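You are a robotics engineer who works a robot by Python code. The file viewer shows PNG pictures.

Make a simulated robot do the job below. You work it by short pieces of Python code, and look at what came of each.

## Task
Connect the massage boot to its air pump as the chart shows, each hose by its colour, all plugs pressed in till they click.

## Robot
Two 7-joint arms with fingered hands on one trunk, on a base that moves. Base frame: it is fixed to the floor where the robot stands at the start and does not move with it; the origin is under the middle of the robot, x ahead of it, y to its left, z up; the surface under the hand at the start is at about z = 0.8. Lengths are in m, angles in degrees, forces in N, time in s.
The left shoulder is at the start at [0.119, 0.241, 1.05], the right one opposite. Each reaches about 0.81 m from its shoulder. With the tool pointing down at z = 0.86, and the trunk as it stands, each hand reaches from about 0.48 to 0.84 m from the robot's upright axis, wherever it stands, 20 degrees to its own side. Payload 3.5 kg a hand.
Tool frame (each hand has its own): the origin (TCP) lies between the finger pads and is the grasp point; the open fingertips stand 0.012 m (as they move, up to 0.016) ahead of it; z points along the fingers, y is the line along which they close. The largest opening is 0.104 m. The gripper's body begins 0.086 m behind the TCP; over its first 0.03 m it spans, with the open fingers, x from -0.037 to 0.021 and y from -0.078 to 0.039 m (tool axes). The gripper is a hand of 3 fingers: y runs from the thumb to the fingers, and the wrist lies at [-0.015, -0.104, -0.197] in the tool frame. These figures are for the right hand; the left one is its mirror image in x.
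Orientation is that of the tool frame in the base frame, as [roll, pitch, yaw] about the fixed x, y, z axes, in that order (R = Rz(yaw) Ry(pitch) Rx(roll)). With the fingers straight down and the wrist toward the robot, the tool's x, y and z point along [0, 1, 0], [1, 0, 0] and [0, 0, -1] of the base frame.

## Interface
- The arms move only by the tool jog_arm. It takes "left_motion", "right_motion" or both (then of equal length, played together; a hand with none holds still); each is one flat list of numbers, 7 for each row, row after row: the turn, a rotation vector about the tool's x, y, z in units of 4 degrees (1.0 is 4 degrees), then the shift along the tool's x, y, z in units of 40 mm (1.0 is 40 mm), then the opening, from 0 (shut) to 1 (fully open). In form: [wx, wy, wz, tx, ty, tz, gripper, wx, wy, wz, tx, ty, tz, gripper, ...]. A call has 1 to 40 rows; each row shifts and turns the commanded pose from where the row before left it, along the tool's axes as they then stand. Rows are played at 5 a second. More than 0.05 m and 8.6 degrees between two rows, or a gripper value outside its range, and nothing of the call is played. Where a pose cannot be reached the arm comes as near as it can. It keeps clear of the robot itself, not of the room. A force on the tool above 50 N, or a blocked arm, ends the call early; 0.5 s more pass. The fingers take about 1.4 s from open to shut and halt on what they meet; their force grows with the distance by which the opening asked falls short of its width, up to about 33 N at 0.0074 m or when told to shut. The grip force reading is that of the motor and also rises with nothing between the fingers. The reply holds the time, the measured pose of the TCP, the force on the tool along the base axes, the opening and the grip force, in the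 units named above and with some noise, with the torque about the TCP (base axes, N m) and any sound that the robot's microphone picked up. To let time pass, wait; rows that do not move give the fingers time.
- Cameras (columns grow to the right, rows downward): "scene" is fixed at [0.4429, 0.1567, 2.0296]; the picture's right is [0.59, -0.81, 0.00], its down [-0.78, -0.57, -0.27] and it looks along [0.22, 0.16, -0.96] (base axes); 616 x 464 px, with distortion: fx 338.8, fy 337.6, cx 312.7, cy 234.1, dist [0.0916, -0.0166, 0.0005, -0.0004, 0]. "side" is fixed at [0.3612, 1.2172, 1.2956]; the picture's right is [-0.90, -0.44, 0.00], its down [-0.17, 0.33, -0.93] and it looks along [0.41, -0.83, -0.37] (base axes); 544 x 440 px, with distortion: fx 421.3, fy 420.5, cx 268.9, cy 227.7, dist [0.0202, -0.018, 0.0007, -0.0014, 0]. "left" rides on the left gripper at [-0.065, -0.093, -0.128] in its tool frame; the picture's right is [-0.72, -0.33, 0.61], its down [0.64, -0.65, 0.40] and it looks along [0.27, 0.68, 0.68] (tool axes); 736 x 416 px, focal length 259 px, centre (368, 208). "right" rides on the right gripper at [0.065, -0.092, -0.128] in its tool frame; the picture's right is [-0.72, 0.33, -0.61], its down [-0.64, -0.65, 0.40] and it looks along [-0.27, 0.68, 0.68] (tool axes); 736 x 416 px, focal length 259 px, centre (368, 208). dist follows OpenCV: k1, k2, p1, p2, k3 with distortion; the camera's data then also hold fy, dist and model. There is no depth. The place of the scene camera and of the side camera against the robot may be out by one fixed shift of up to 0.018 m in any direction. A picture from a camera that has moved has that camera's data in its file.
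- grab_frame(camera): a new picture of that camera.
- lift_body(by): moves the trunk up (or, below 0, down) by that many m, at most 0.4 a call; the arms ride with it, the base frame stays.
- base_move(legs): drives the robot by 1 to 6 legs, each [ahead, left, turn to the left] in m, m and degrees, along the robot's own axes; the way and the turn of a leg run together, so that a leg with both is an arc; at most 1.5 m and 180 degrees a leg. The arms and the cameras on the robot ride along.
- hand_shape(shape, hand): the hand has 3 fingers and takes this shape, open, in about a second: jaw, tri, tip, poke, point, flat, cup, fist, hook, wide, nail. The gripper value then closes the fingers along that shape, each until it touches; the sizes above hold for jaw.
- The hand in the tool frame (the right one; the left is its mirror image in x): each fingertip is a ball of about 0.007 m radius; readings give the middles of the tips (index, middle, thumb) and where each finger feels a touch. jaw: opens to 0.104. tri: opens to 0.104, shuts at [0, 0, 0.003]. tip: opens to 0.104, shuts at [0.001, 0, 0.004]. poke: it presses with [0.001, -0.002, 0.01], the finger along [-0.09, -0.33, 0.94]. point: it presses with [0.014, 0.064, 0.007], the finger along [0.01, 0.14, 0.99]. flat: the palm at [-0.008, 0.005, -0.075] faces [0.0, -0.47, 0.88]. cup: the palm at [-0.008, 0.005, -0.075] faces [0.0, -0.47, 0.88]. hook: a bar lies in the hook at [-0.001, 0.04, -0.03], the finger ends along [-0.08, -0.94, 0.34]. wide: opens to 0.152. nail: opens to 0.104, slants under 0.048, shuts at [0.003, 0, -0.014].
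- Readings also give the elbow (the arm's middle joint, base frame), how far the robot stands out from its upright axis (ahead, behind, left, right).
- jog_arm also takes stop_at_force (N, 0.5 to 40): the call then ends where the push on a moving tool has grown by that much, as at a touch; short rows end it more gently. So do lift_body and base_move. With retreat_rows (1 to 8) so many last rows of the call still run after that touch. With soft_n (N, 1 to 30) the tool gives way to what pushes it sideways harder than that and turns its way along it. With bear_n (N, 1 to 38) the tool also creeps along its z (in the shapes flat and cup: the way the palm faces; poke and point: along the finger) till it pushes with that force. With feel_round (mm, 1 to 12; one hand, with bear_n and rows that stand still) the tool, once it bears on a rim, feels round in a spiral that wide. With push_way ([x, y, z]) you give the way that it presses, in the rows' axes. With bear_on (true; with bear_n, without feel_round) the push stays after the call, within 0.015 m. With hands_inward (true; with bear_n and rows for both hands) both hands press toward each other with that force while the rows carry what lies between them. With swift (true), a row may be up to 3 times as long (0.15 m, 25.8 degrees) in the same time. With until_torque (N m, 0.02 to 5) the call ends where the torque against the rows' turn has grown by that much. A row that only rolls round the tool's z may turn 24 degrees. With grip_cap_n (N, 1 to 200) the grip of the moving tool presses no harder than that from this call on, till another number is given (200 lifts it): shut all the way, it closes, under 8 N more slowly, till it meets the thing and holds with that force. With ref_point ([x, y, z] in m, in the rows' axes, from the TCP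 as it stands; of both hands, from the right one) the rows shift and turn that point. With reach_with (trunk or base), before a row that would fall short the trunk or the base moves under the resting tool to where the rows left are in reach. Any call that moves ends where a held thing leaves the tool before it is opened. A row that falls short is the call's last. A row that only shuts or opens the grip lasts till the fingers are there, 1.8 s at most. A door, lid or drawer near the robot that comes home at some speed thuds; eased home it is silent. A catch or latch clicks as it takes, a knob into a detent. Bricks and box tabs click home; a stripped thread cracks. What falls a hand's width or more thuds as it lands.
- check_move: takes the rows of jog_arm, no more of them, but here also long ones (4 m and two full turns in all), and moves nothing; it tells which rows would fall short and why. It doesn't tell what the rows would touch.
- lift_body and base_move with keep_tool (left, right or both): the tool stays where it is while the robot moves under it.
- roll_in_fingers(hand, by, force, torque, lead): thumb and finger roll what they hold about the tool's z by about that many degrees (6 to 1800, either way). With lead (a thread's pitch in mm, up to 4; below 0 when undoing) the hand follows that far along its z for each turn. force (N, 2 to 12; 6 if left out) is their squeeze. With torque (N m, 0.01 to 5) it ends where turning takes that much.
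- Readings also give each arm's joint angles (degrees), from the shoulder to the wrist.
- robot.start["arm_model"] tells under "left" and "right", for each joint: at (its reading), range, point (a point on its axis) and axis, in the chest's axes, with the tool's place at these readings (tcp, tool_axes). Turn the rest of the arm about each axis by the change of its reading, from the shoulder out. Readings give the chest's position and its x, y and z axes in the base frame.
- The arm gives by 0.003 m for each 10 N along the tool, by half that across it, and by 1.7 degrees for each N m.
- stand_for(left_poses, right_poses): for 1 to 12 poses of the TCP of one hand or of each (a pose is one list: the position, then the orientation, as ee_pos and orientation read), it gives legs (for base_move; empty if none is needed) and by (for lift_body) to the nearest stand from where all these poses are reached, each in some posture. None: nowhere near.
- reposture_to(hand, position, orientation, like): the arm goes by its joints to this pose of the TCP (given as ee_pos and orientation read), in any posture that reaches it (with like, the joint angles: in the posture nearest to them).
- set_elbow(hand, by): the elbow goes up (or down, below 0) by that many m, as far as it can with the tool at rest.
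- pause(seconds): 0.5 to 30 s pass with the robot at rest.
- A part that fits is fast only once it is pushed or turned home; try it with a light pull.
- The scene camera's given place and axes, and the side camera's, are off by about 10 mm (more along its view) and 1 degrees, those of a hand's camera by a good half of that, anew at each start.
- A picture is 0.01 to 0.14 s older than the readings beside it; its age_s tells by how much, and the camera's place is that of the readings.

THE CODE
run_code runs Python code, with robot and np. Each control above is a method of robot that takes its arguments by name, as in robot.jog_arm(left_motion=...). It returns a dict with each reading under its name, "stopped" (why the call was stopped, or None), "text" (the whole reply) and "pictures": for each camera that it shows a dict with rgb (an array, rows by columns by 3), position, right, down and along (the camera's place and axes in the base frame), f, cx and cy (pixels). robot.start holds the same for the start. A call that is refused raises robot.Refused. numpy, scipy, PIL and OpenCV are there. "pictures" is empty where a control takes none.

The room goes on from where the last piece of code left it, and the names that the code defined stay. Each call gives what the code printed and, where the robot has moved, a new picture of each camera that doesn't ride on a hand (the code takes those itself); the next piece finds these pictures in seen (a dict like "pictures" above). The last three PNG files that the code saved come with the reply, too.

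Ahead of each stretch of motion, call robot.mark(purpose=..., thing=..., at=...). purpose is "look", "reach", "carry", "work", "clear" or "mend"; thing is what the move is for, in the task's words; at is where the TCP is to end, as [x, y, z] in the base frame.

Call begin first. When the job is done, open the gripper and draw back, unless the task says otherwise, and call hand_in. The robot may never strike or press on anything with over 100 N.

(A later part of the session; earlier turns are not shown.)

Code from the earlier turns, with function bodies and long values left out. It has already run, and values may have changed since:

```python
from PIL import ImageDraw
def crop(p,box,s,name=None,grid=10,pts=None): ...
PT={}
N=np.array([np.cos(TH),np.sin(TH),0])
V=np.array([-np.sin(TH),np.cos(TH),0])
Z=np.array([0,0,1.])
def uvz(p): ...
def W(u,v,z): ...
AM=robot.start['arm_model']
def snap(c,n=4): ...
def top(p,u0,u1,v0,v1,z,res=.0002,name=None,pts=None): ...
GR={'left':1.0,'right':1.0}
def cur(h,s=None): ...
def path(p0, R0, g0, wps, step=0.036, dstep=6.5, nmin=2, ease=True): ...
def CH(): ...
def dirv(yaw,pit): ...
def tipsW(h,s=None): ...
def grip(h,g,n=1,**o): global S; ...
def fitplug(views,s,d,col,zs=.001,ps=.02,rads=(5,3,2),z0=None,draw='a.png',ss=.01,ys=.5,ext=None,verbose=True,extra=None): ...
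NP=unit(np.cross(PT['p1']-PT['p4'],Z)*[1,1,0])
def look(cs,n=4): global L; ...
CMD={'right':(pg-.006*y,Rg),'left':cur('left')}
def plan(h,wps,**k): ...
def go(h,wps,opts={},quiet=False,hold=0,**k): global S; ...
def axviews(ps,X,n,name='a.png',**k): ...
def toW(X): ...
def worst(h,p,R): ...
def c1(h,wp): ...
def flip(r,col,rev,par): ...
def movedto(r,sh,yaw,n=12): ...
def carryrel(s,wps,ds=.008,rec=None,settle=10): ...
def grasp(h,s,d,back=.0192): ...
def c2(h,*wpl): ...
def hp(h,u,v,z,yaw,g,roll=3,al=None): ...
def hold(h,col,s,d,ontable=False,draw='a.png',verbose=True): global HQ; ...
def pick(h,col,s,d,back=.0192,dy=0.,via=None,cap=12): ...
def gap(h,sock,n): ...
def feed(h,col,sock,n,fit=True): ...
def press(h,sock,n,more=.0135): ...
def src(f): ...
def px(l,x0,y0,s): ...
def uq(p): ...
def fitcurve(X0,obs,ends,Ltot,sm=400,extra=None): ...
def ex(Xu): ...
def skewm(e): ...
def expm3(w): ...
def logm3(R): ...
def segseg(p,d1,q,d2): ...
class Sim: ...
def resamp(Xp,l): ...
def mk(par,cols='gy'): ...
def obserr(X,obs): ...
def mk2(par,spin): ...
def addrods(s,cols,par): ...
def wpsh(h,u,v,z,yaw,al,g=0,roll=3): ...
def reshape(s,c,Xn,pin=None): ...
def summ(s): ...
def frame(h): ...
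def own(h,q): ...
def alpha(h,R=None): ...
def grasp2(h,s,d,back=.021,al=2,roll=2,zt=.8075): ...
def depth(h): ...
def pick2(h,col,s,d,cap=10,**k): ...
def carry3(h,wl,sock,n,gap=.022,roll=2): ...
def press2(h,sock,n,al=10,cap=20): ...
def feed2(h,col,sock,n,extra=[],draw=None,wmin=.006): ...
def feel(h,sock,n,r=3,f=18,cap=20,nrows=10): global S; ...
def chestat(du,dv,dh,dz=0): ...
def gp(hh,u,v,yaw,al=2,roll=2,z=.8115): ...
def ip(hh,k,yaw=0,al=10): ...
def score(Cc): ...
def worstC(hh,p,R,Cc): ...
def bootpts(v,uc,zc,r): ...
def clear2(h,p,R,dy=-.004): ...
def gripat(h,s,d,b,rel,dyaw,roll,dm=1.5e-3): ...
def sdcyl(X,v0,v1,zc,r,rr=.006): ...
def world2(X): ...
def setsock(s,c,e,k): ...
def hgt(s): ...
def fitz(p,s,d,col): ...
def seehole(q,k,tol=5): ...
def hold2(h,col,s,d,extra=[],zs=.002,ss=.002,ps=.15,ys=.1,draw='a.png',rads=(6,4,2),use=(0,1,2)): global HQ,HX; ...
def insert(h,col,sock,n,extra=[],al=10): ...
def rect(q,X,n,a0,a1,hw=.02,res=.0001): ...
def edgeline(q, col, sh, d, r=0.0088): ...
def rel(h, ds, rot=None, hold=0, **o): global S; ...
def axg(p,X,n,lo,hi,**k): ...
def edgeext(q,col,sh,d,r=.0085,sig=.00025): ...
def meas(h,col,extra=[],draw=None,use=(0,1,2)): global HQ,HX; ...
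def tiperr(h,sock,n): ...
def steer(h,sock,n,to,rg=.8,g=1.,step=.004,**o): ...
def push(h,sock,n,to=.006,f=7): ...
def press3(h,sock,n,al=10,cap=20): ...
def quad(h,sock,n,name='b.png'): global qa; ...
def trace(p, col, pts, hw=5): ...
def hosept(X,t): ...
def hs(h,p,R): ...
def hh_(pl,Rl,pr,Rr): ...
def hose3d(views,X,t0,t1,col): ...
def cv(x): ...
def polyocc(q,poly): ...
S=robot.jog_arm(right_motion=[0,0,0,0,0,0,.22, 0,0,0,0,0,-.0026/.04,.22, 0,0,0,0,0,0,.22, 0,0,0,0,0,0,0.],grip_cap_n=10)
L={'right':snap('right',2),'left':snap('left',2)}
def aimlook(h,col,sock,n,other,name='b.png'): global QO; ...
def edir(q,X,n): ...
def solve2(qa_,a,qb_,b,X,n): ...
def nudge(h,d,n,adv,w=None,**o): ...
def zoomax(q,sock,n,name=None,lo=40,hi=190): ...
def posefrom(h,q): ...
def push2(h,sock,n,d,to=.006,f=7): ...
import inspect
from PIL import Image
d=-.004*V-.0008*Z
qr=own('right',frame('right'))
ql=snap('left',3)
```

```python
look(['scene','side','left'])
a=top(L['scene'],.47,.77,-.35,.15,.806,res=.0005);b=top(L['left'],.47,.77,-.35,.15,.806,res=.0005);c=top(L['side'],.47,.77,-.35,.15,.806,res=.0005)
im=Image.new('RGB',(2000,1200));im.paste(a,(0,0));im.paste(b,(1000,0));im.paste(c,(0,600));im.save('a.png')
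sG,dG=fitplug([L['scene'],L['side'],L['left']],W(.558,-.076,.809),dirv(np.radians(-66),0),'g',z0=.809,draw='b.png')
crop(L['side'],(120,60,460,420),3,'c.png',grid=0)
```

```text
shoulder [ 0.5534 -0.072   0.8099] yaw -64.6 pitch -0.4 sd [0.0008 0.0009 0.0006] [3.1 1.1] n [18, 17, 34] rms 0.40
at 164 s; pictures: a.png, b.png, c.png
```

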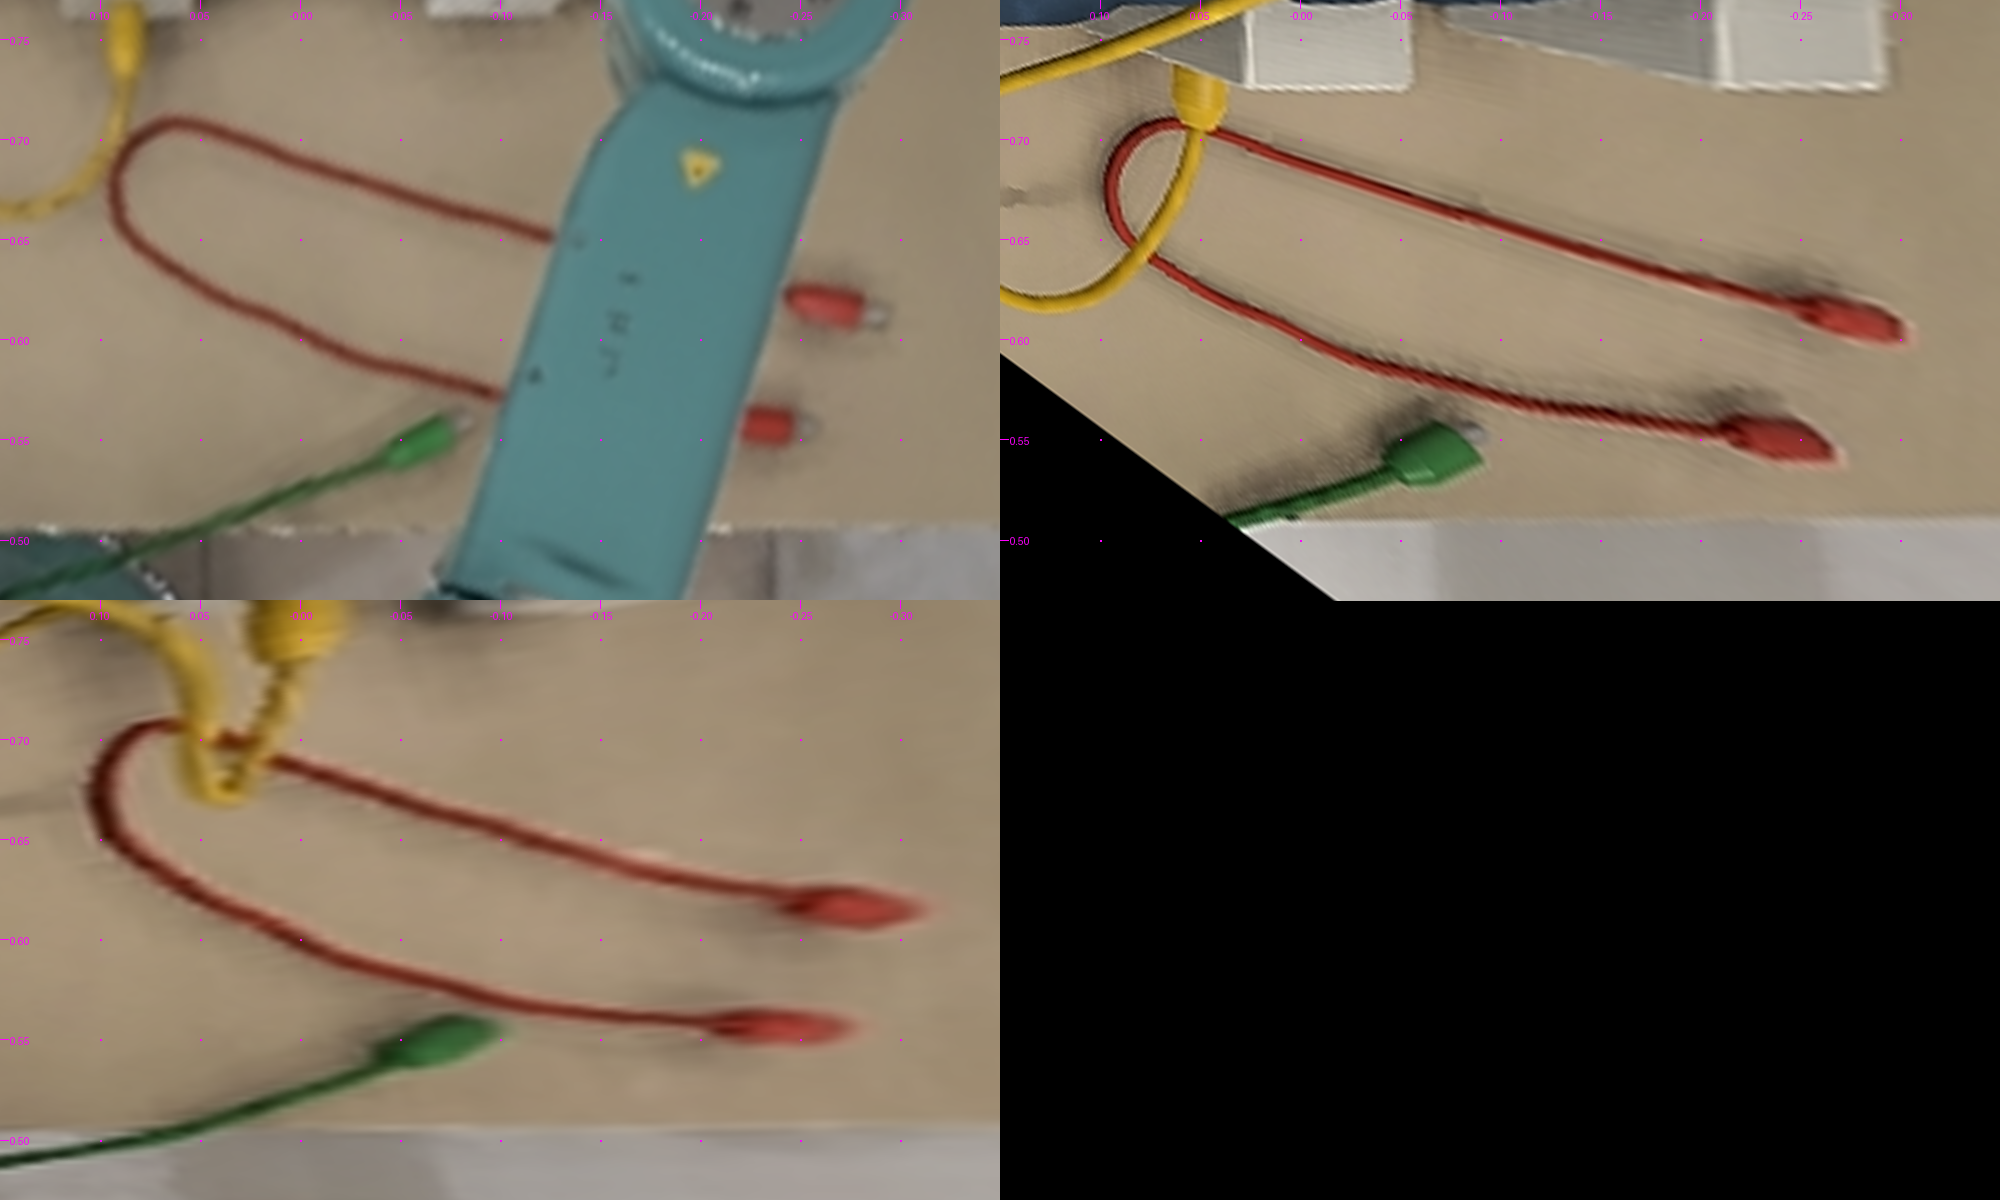

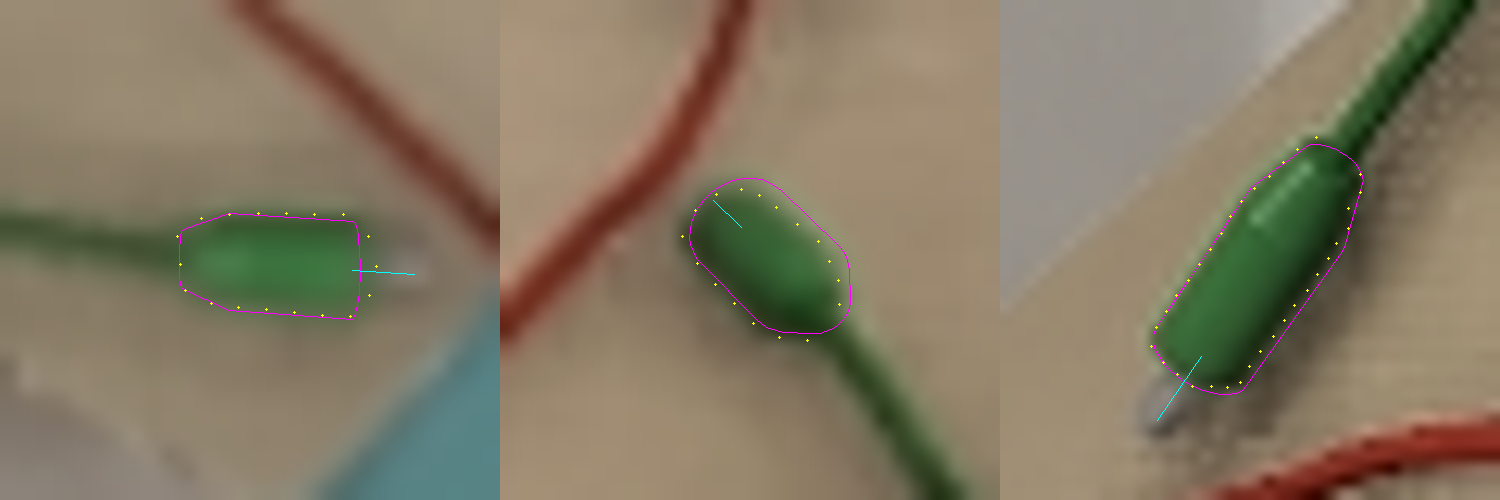

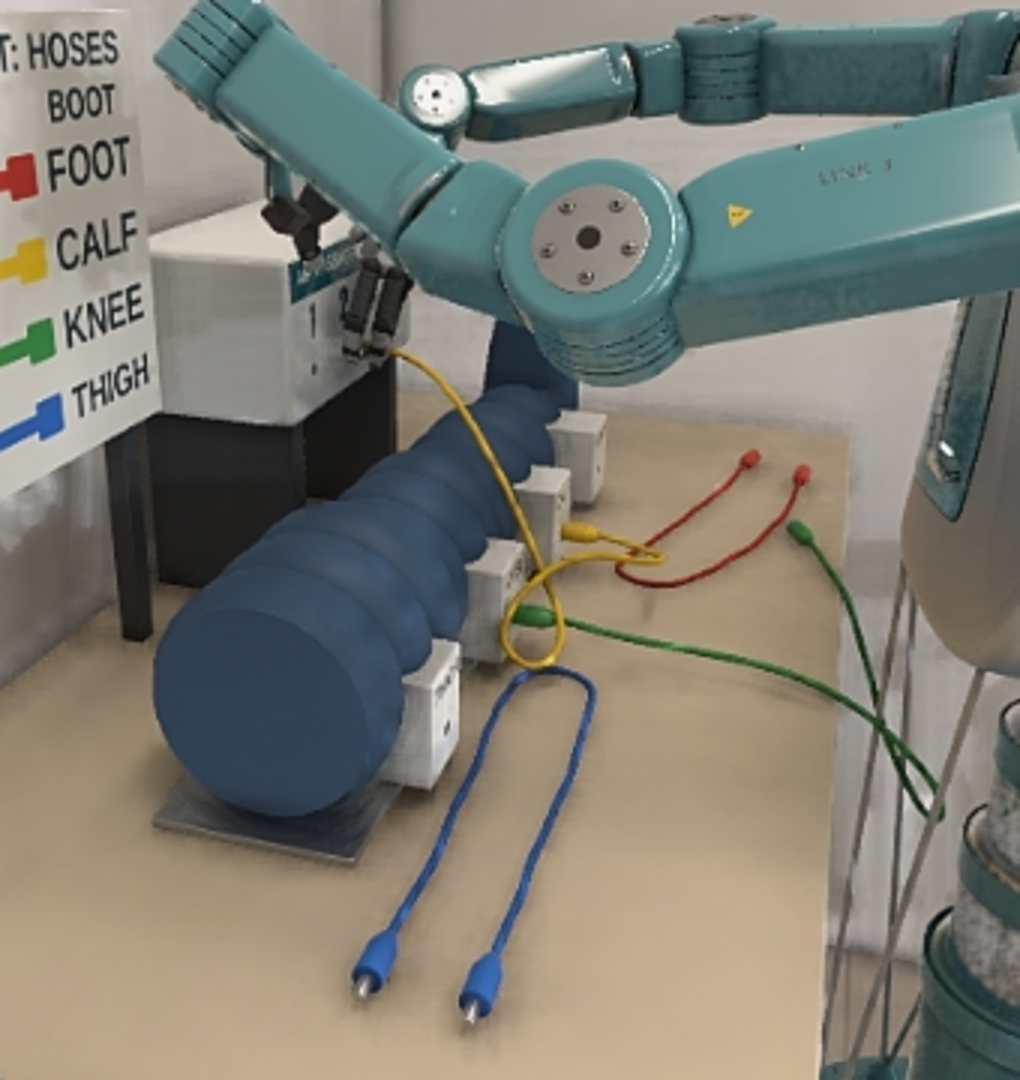

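```python
h='right';p,R=cur(h);CMD[h]=(p+.006*N-.001*V+.002*Z,R)
pg,Rg=grasp2(h,sG,dG,back=.0225)
wp=[(W(.921,.131,1.013),R,.28),(W(.895,.128,1.05),R,.28),hp(h,.74,.04,1.02,-30,.28,2,6),hp(h,.575,-.04,.91,-58,.28,2,2),(pg+.035*Z,Rg,.28)]
c1(h,wp);c1(h,wp+[(pg,Rg,.28)]);print(uvz(pg),worst(h,pg,Rg))
print(np.round(np.array(plan(h,wp)).reshape(-1,7)[:5],2))
```

```text
18 right hand would fall short: row 12, 13, 14, 15 (row 12: joint 4 at its end (1 is at the shoulder); short by 0.036 m and 4.0 degrees; another posture of the arm reaches t
19 right hand would fall short: row 12, 13, 14, 15 (row 12: joint 4 at its end (1 is at the shoulder); short by 0.036 m and 4.0 degrees; another posture of the arm reaches t
[ 0.5437 -0.0517  0.811 ] (np.float64(9.057794760824066), np.float64(-0.30310545656029714))
[[ 0.   -0.    0.    0.28  0.11 -0.07  0.21]
 [ 0.    0.    0.    0.29  0.07 -0.52  0.28]
 [ 0.07  0.07  0.47  0.38 -0.04 -0.58  0.28]
 [ 0.24  0.23  1.53  0.61 -0.19 -0.09  0.28]
 [ 0.24  0.23  1.53  0.64 -0.38 -0.05  0.28]]
at 164 s; pictures: scene, side
```

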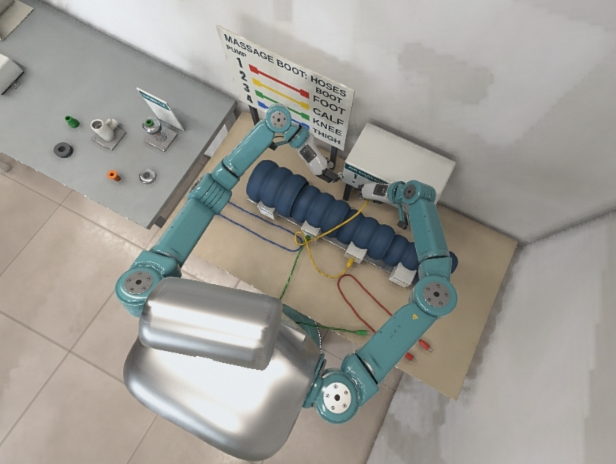

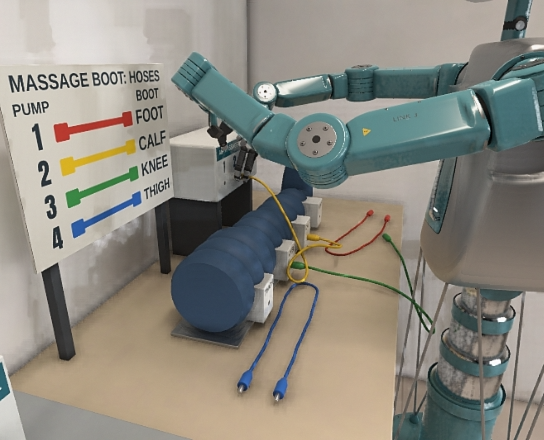

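```python
C=CH();sh=C[0]+C[1]@np.array(AM['right']['point'][1]);print(uvz(sh),AM['right']['range'])
def wd(h,p,R):
    C=CH();sh=C[0]+C[1]@np.array(AM[h]['point'][1]);m=np.array([-1,1,1]) if h=='left' else 1
    return float(np.linalg.norm(p+R@(np.array([-.015,-.104,-.197])*m)-sh))
print('grasp',wd(h,pg,Rg),[round(wd(h,pg+z*Z,Rg),3) for z in(.02,.03,.04)])
for w in [[hp(h,.75,.02,.99,-20,.28,2,6),hp(h,.62,-.06,.875,-45,.28,2,2),(pg+.025*Z,Rg,.28)],
          [hp(h,.75,.02,.99,-20,.28,2,6),hp(h,.62,-.06,.875,-45,.28,2,2),(pg+.035*Z,Rg,.28)]]:
    w=wp[:2]+w;c1(h,w);print([round(wd(h,a,b),3) for a,b,g in path(*CMD[h],0,w)])
```

```text
[ 0.3843 -0.0056  1.254 ] [[-66.0, 170.0], [-23.0, 147.0], [-147.0, 147.0], [2.0, 144.0], [-164.0, 164.0], [-115.0, 115.0], [-172.0, 172.0]]
grasp 0.2762400038450007 [0.258, 0.249, 0.241]
18 every row is in reach
[0.526, 0.508, 0.484, 0.448, 0.418, 0.392, 0.368, 0.345, 0.323, 0.309, 0.3, 0.294, 0.289, 0.281, 0.269, 0.26, 0.256, 0.254]
18 every row is in reach
[0.526, 0.508, 0.484, 0.448, 0.418, 0.392, 0.368, 0.345, 0.324, 0.309, 0.301, 0.295, 0.291, 0.281, 0.267, 0.255, 0.248, 0.245]
at 164 s; pictures: scene, side
```

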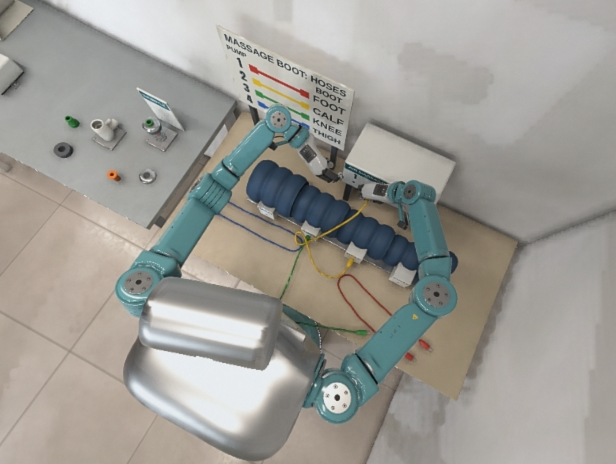

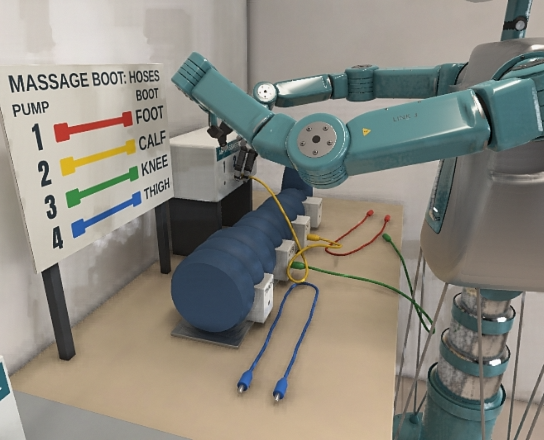

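```python
robot.mark(purpose='clear',thing='yellow hose plug in pump socket 2',at=[float(x) for x in W(.895,.128,1.05)])
h='right';p,R=cur(h)
GR[h]=.28;rel(h,[-.004*N+.001*V,-.004*N+.001*V]);CMD[h]=cur(h)
robot.mark(purpose='reach',thing='free plug of the green hose',at=[float(x) for x in pg])
go(h,[(W(.900,.129,1.048),R,.28),hp(h,.75,.02,.99,-20,.28,2,6),hp(h,.62,-.06,.875,-45,.28,2,2),(pg+.028*Z,Rg,.28)],hold=1)
look(['right','left'],3)
sG,dG=fitplug([own('right',L['right']),L['left']],sG,dG,'g',z0=.809,draw='b.png')
Image.fromarray(L['right']['rgb']).resize((1472,832),Image.LANCZOS).save('a.png')
axviews([L['left']],PT['p2'],NP,'c.png',a0=-.07,a1=.01)
```

```text
t 165.3 stopped None
right uvz [0.9285 0.1281 1.0126] rpy [178.3, 13.4, -166.3] F(uvz) [0.1 0.1 0.3] w 0.0164 gf 0.1 
   tips [[0.0066, 0.017, 0.0048], [-0.0106, 0.0202, 0.0048], [0.0041, -0.0118, 0.0021]] q [94.0, 29.0, -98.4, 62.0, 127.1, -55.2, -78.5] elbow [ 0.6622 -0.1202  1.2439]
  > right joints allow a turn about the tool's z of: [30.0, -30.0]
   moved [-0.0011 -0.0003  0.002 ]
t 169.7 stopped None
right uvz [ 0.5423 -0.0525  0.8388] rpy [178.0, 2.0, 123.8] F(uvz) [ 0.4 -0.6  0.3] w 0.0295 gf 0.0 
   tips [[0.0072, 0.0226, 0.0036], [-0.0115, 0.0222, 0.0038], [0.0001, -0.0236, 0.0031]] q [75.9, 89.5, -146.2, 140.8, -34.0, -42.4, 91.7] elbow [ 0.4041 -0.3084  1.2226]
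  > right joints allow a turn about the tool's z of: [20.0, -20.0]
   err [-0.0014 -0.0008 -0.0002] [-0.    0.    0.12]
shoulder [ 0.5536 -0.0722  0.8086] yaw -65.6 pitch 0.1 sd [0.0005 0.0004 0.0005] [1.2 1. ] n [45, 28] rms 0.48
at 170 s; pictures: scene, side, b.png, a.png, c.png
```

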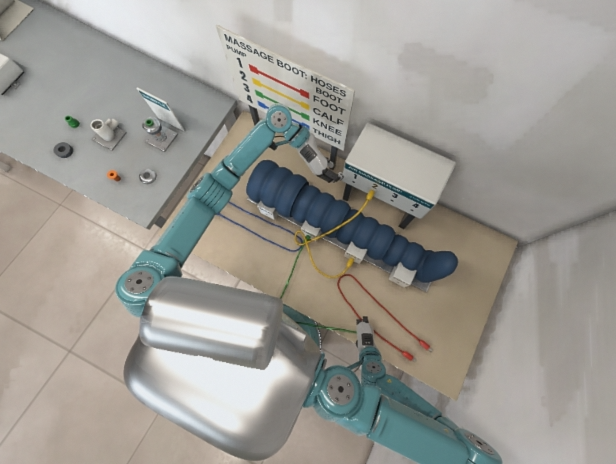

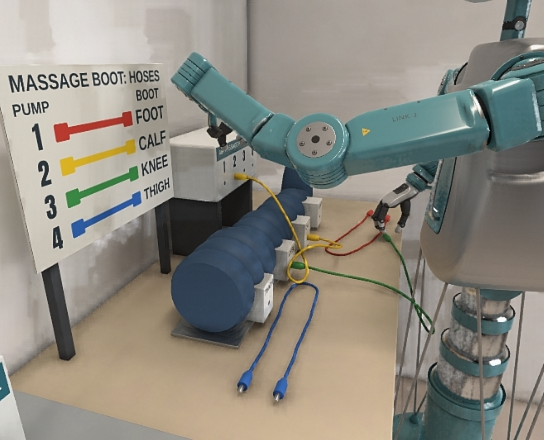

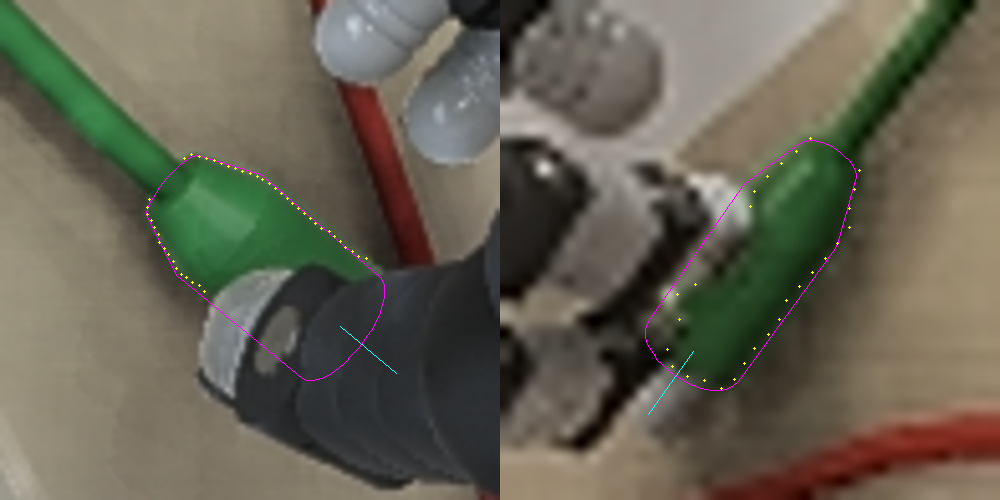

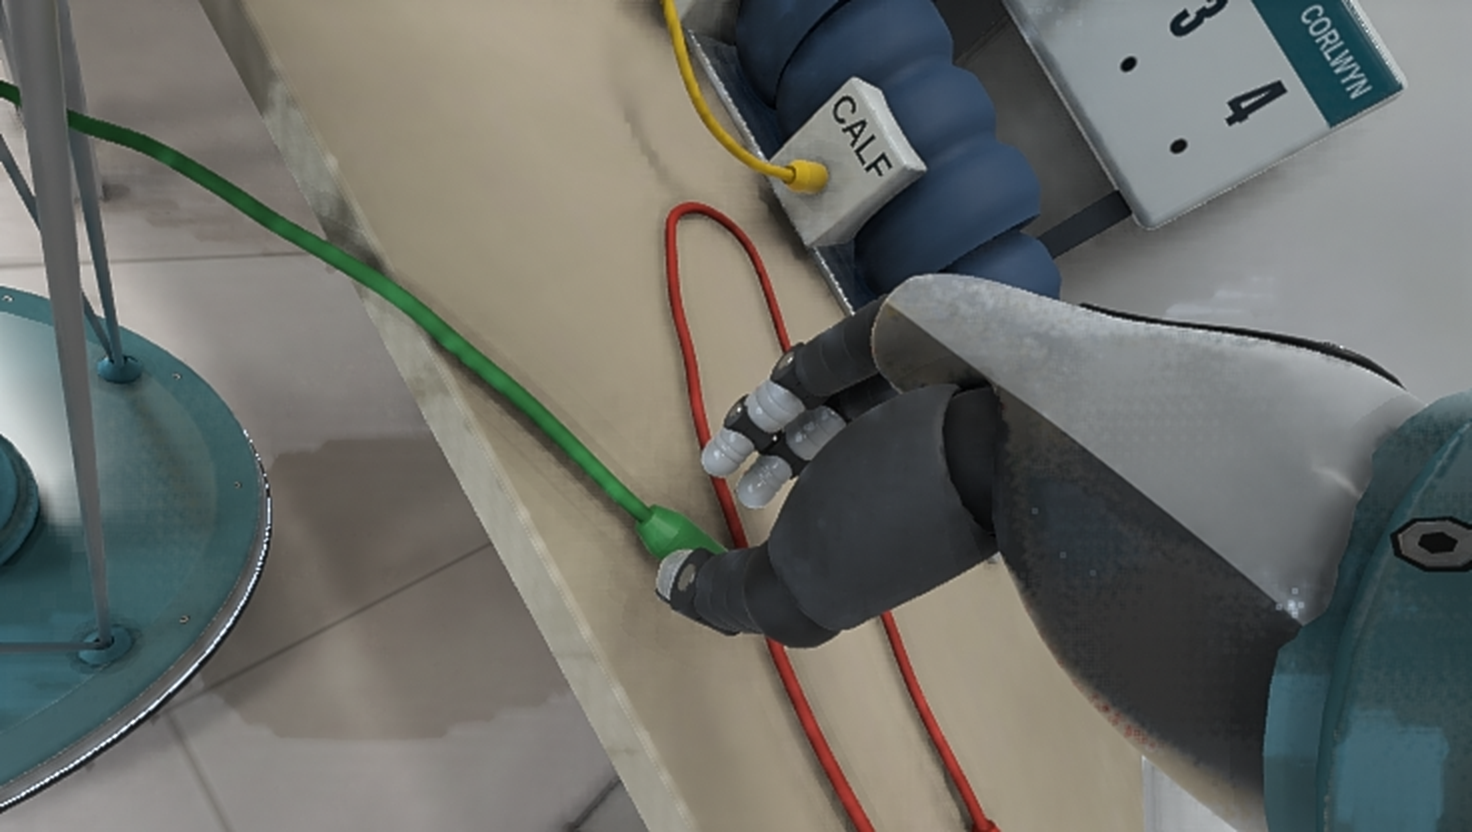

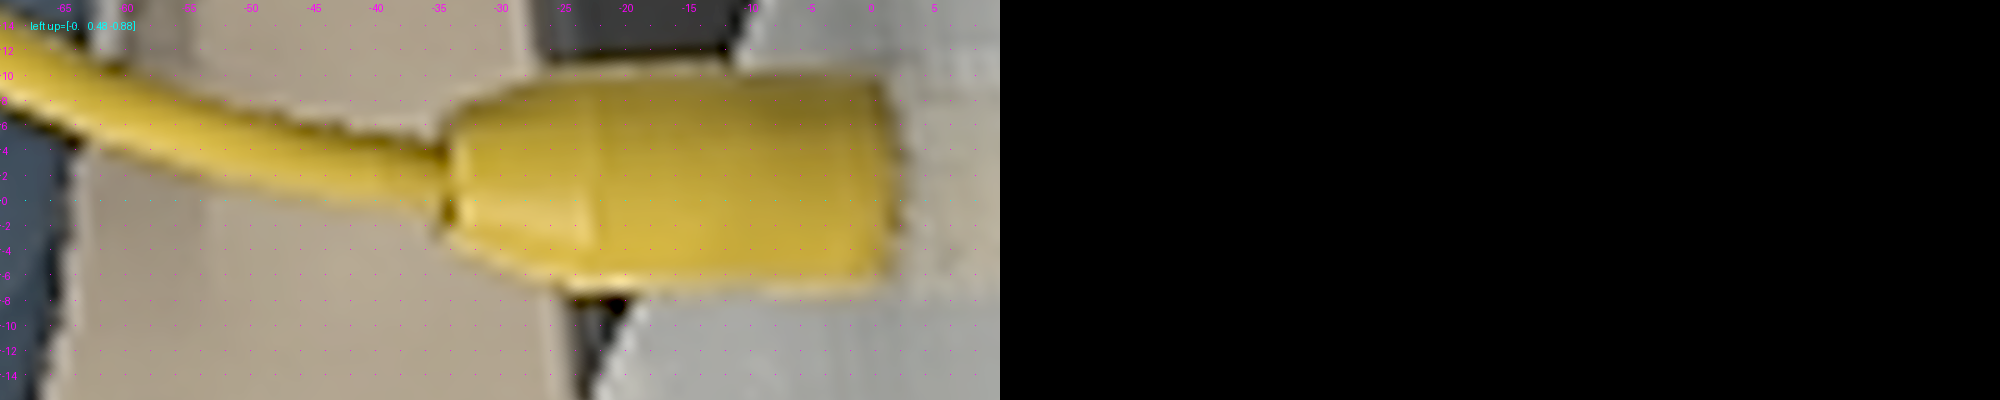

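```python
h='right'
pick2(h,'g',sG,dG,cap=10,back=.0228)
sg,dg=hold2(h,'g',sG,dG,extra=[],use=(0,1),zs=.001)
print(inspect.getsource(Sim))
```

```text
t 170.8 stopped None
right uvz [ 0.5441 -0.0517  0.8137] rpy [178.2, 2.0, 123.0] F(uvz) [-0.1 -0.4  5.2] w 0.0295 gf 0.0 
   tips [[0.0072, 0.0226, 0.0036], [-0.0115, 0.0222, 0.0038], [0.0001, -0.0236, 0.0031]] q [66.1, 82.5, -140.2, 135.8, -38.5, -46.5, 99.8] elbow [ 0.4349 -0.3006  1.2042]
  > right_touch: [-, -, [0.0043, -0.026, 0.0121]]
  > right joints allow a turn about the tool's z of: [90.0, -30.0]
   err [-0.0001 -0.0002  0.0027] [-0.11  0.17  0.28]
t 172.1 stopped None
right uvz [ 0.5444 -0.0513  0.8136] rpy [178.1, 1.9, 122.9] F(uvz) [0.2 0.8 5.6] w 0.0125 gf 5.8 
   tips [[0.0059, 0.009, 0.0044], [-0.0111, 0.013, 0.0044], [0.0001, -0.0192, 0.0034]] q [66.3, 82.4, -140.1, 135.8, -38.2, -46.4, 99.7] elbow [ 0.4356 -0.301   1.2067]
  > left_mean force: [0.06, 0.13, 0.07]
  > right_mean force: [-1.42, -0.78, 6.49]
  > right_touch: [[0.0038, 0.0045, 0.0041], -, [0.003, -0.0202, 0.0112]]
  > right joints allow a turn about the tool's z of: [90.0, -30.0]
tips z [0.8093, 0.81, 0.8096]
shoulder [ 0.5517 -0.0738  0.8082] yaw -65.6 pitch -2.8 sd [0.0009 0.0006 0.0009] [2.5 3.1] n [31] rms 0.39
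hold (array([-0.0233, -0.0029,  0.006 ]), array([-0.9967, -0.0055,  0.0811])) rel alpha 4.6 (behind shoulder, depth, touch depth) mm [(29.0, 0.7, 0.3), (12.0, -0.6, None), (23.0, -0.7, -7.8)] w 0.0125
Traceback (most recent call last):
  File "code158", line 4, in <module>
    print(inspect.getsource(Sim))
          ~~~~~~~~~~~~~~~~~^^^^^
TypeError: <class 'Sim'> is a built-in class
at 172 s; pictures: scene, side, a.png
```

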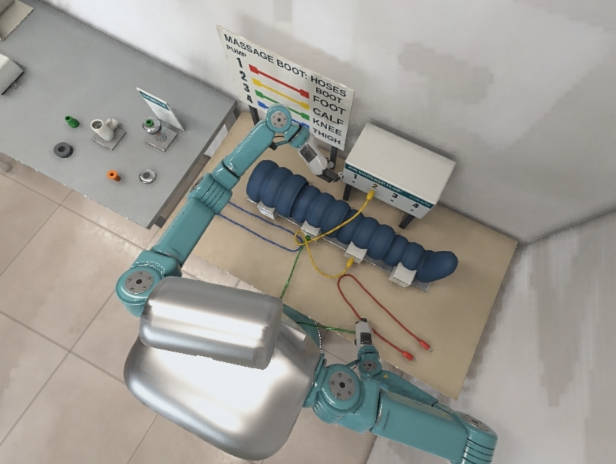

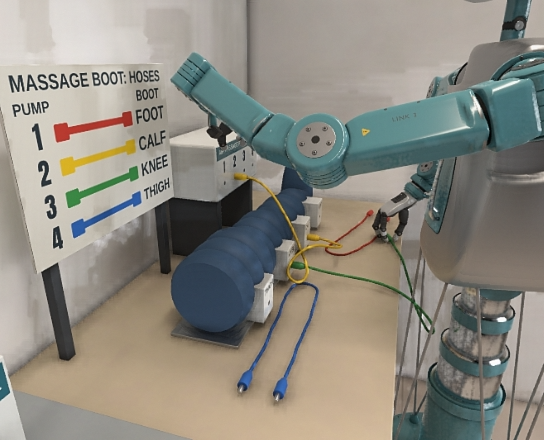

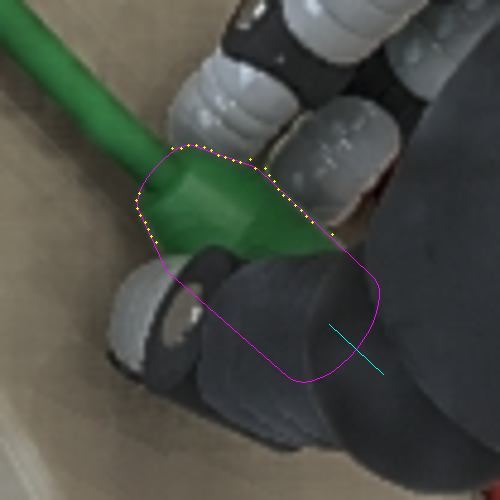

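```python
rel(h,[.0025*Z],hold=2)
sg,dg=hold2(h,'g',sg,dg,extra=['left'],use=(0,1),zs=.001);print([round(float(t[2]),4) for t in tipsW(h)])
```

```text
t 173.0 stopped None
right uvz [ 0.5439 -0.0507  0.8138] rpy [178.0, 1.9, 122.9] F(uvz) [ 0.   0.  -0.1] w 0.0112 gf 10.0 
   tips [[0.0058, 0.0102, 0.004], [-0.0111, 0.0108, 0.0038], [-0.0007, -0.0158, 0.003]] q [59.3, 82.7, -132.9, 135.4, -37.9, -46.0, 98.7] elbow [ 0.4335 -0.3014  1.2054]
  > left_mean force: [0.3, 0.48, -0.39]
  > right_mean force: [0.48, 0.39, -0.34]
  > right_touch: [[0.0033, 0.0048, 0.005], [-0.011, 0.0068, 0.0032], [0.0006, -0.0109, 0.0033]]
  > right joints allow a turn about the tool's z of: [90.0, -30.0]
   moved [-0.0005  0.0006  0.0002]
shoulder [ 0.5512 -0.0728  0.8079] yaw -66.6 pitch -6.0 sd [0.0008 0.0006 0.0009] [2.4 2.3] n [26, 5] rms 0.49
hold (array([-0.0229, -0.0028,  0.0066]), array([-0.9904, -0.0243,  0.1362])) rel alpha 7.8 (behind shoulder, depth, touch depth) mm [(29.0, 1.4, -1.0), (12.0, -1.1, 0.6), (22.0, -0.6, -0.3)] w 0.0112
[0.81, 0.8107, 0.8103]
at 173 s; pictures: scene, side, a.png
```

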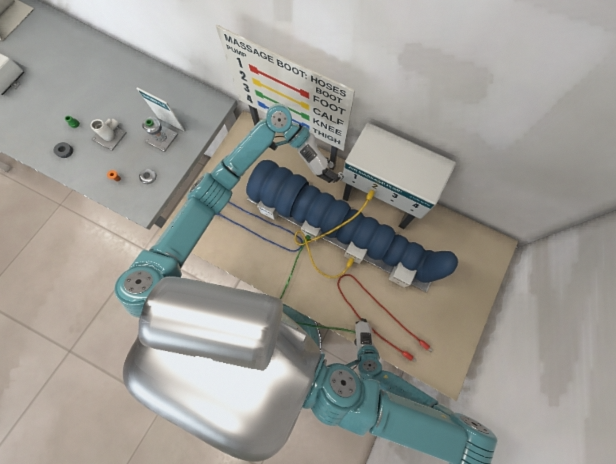

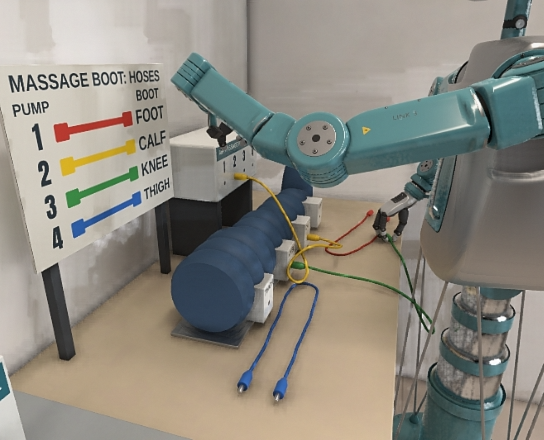

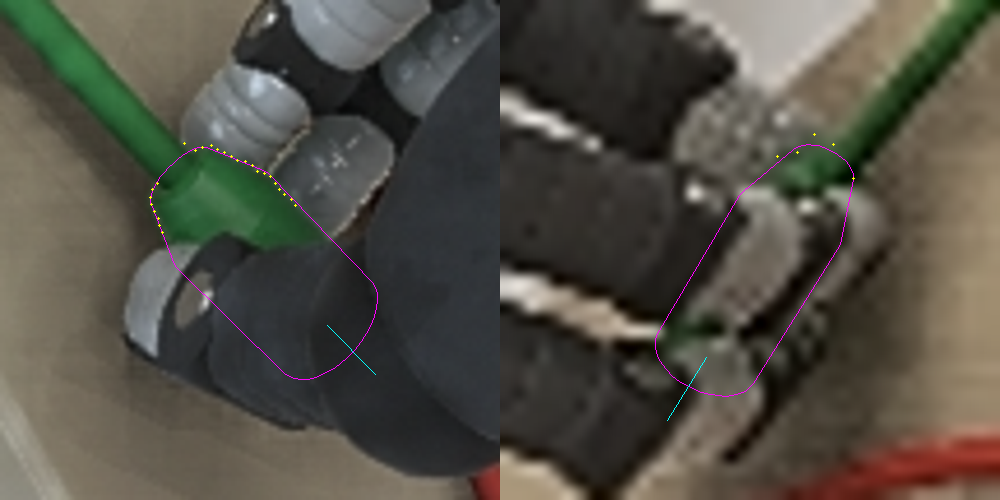

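```python
robot.mark(purpose='mend',thing='free plug of the green hose',at=[float(x) for x in pg])
sG2=W(.5515,-.0732,.809);dG2=dirv(np.radians(-66),0)
pg,Rg=grasp2(h,sG2,dG2,back=.0225,roll=-2);pg[2]=.8113
p,R=cur(h);CMD[h]=(p,R)
GR[h]=.2
go(h,[(pg,Rg,.2)],nmin=3,hold=1)
grip(h,0.,grip_cap_n=10);print([round(float(t[2]),4) for t in tipsW(h)])
sg,dg=hold2(h,'g',sG2,dG2,extra=[],use=(0,1),zs=.001)
```

```text
t 174.1 stopped None
right uvz [ 0.5424 -0.0515  0.8125] rpy [-178.0, 2.1, 122.0] F(uvz) [-0.3 -0.4  2.3] w 0.0193 gf 0.1 
   tips [[0.0069, 0.0135, 0.003], [-0.0113, 0.0152, 0.0049], [-0.0007, -0.0203, 0.0032]] q [60.4, 83.2, -131.0, 137.2, -27.7, -46.2, 91.8] elbow [ 0.4329 -0.304   1.2051]
  > right_touch: [[0.009, 0.0141, 0.0102], [-0.007, 0.0135, 0.0116], -]
  > right joints allow a turn about the tool's z of: [90.0, -30.0]
   err [0.     0.0011 0.0012] [-0.08 -0.05 -0.42]
t 175.4 stopped None
right uvz [ 0.5421 -0.0523  0.8138] rpy [-178.0, 2.1, 121.9] F(uvz) [ 1.5 -0.3  4.5] w 0.0109 gf 10.2 
   tips [[0.0056, 0.0108, 0.0042], [-0.0115, 0.0114, 0.0045], [0.0001, -0.0142, 0.0025]] q [60.4, 83.2, -131.0, 137.3, -27.9, -46.3, 91.9] elbow [ 0.4329 -0.304   1.2051]
  > left_mean force: [0.24, -0.02, 0.04]
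  > right_mean force: [0.63, 0.05, 3.93]
  > right_touch: [[0.0076, 0.0089, 0.0086], [-0.011, 0.0067, 0.0035], [0.0001, -0.0101, 0.0034]]
  > right joints allow a turn about the tool's z of: [90.0, -30.0]
[0.809, 0.8093, 0.8118]
shoulder [ 0.55   -0.0758  0.8084] yaw -76.0 pitch 5.9 sd [0.001  0.0004 0.0009] [2.1 2.5] n [21] rms 0.56
hold (array([-0.0245, -0.0019,  0.0064]), array([-0.9842, -0.1664, -0.0611])) rel alpha -3.5 (behind shoulder, depth, touch depth) mm [(32.0, -4.1, -4.4), (15.0, -2.8, 1.0), (22.0, -5.2, -0.9)] w 0.0109
at 175 s; pictures: scene, side, a.png
```

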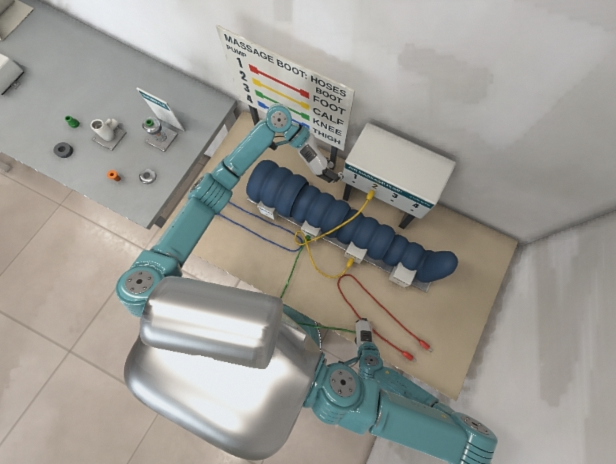

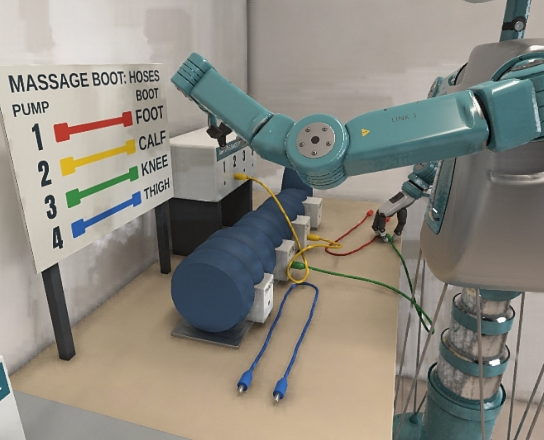

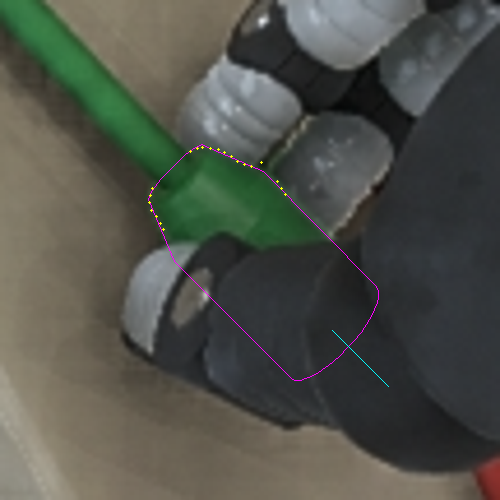

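```python
def gshot(h,tag=None):
    q=frame(h);GS.append((S['clock'],q['rgb'].copy(),S[h+'_fingertips']));return q
def gstrip(name='c.png',k=4,h='right'):
    box=(315,215,385,305) if h=='right' else (351,215,421,305)
    ims=[crop(g[1],box,7,grid=10) for g in GS[-k:]];im=Image.new('RGB',(490*len(ims),630))
    for i,t in enumerate(ims): im.paste(t,(490*i,0));ImageDraw.Draw(im).text((490*i+200,610),'t=%.1f'%GS[-len(ims)+i][0],fill=(0,255,255))
    im.save(name)
GS=[];gshot(h)
p,R=cur(h);w=np.radians(2.2)*dG2
rel(h,[-.0003*Z],[w],hold=3);print([round(float(t[2]),4) for t in tipsW(h)]);gshot(h);gstrip()
sg,dg=hold2(h,'g',sG2,dG2,extra=[],use=(1,),zs=.001,ps=.05)
```

```text
t 176.3 stopped None
right uvz [ 0.5418 -0.0521  0.8117] rpy [-180.0, 1.9, 122.0] F(uvz) [0.2 0.9 4.5] w 0.0106 gf 9.9 
   tips [[0.0056, 0.0108, 0.0042], [-0.0122, 0.0129, 0.004], [0.0001, -0.0142, 0.0025]] q [58.8, 83.5, -131.1, 136.6, -33.3, -46.1, 95.7] elbow [ 0.4267 -0.3016  1.2007]
  > left_mean force: [0.21, -0.05, -0.24]
  > right_mean force: [0.97, 0.68, 4.75]
  > right_touch: [[0.0054, 0.0068, 0.0043], [-0.0111, 0.0075, 0.0035], [0.0009, -0.0115, 0.0053]]
  > right joints allow a turn about the tool's z of: [90.0, -30.0]
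   moved [-0.0003  0.0001 -0.0021]
[0.8073, 0.8081, 0.8092]
shoulder [ 0.5499 -0.0743  0.8087] yaw -68.4 pitch -0.6 sd [0.0008 0.0006 0.0008] [2.6 2.4] n [24] rms 0.37
hold (array([-0.0234, -0.0015,  0.0038]), array([-0.9984, -0.0364,  0.0442])) rel alpha 2.5 (behind shoulder, depth, touch depth) mm [(29.0, 1.7, -0.1), (12.0, 0.7, 0.5), (23.0, -0.3, -2.8)] w 0.0106
at 176 s; pictures: scene, side, c.png, a.png
```

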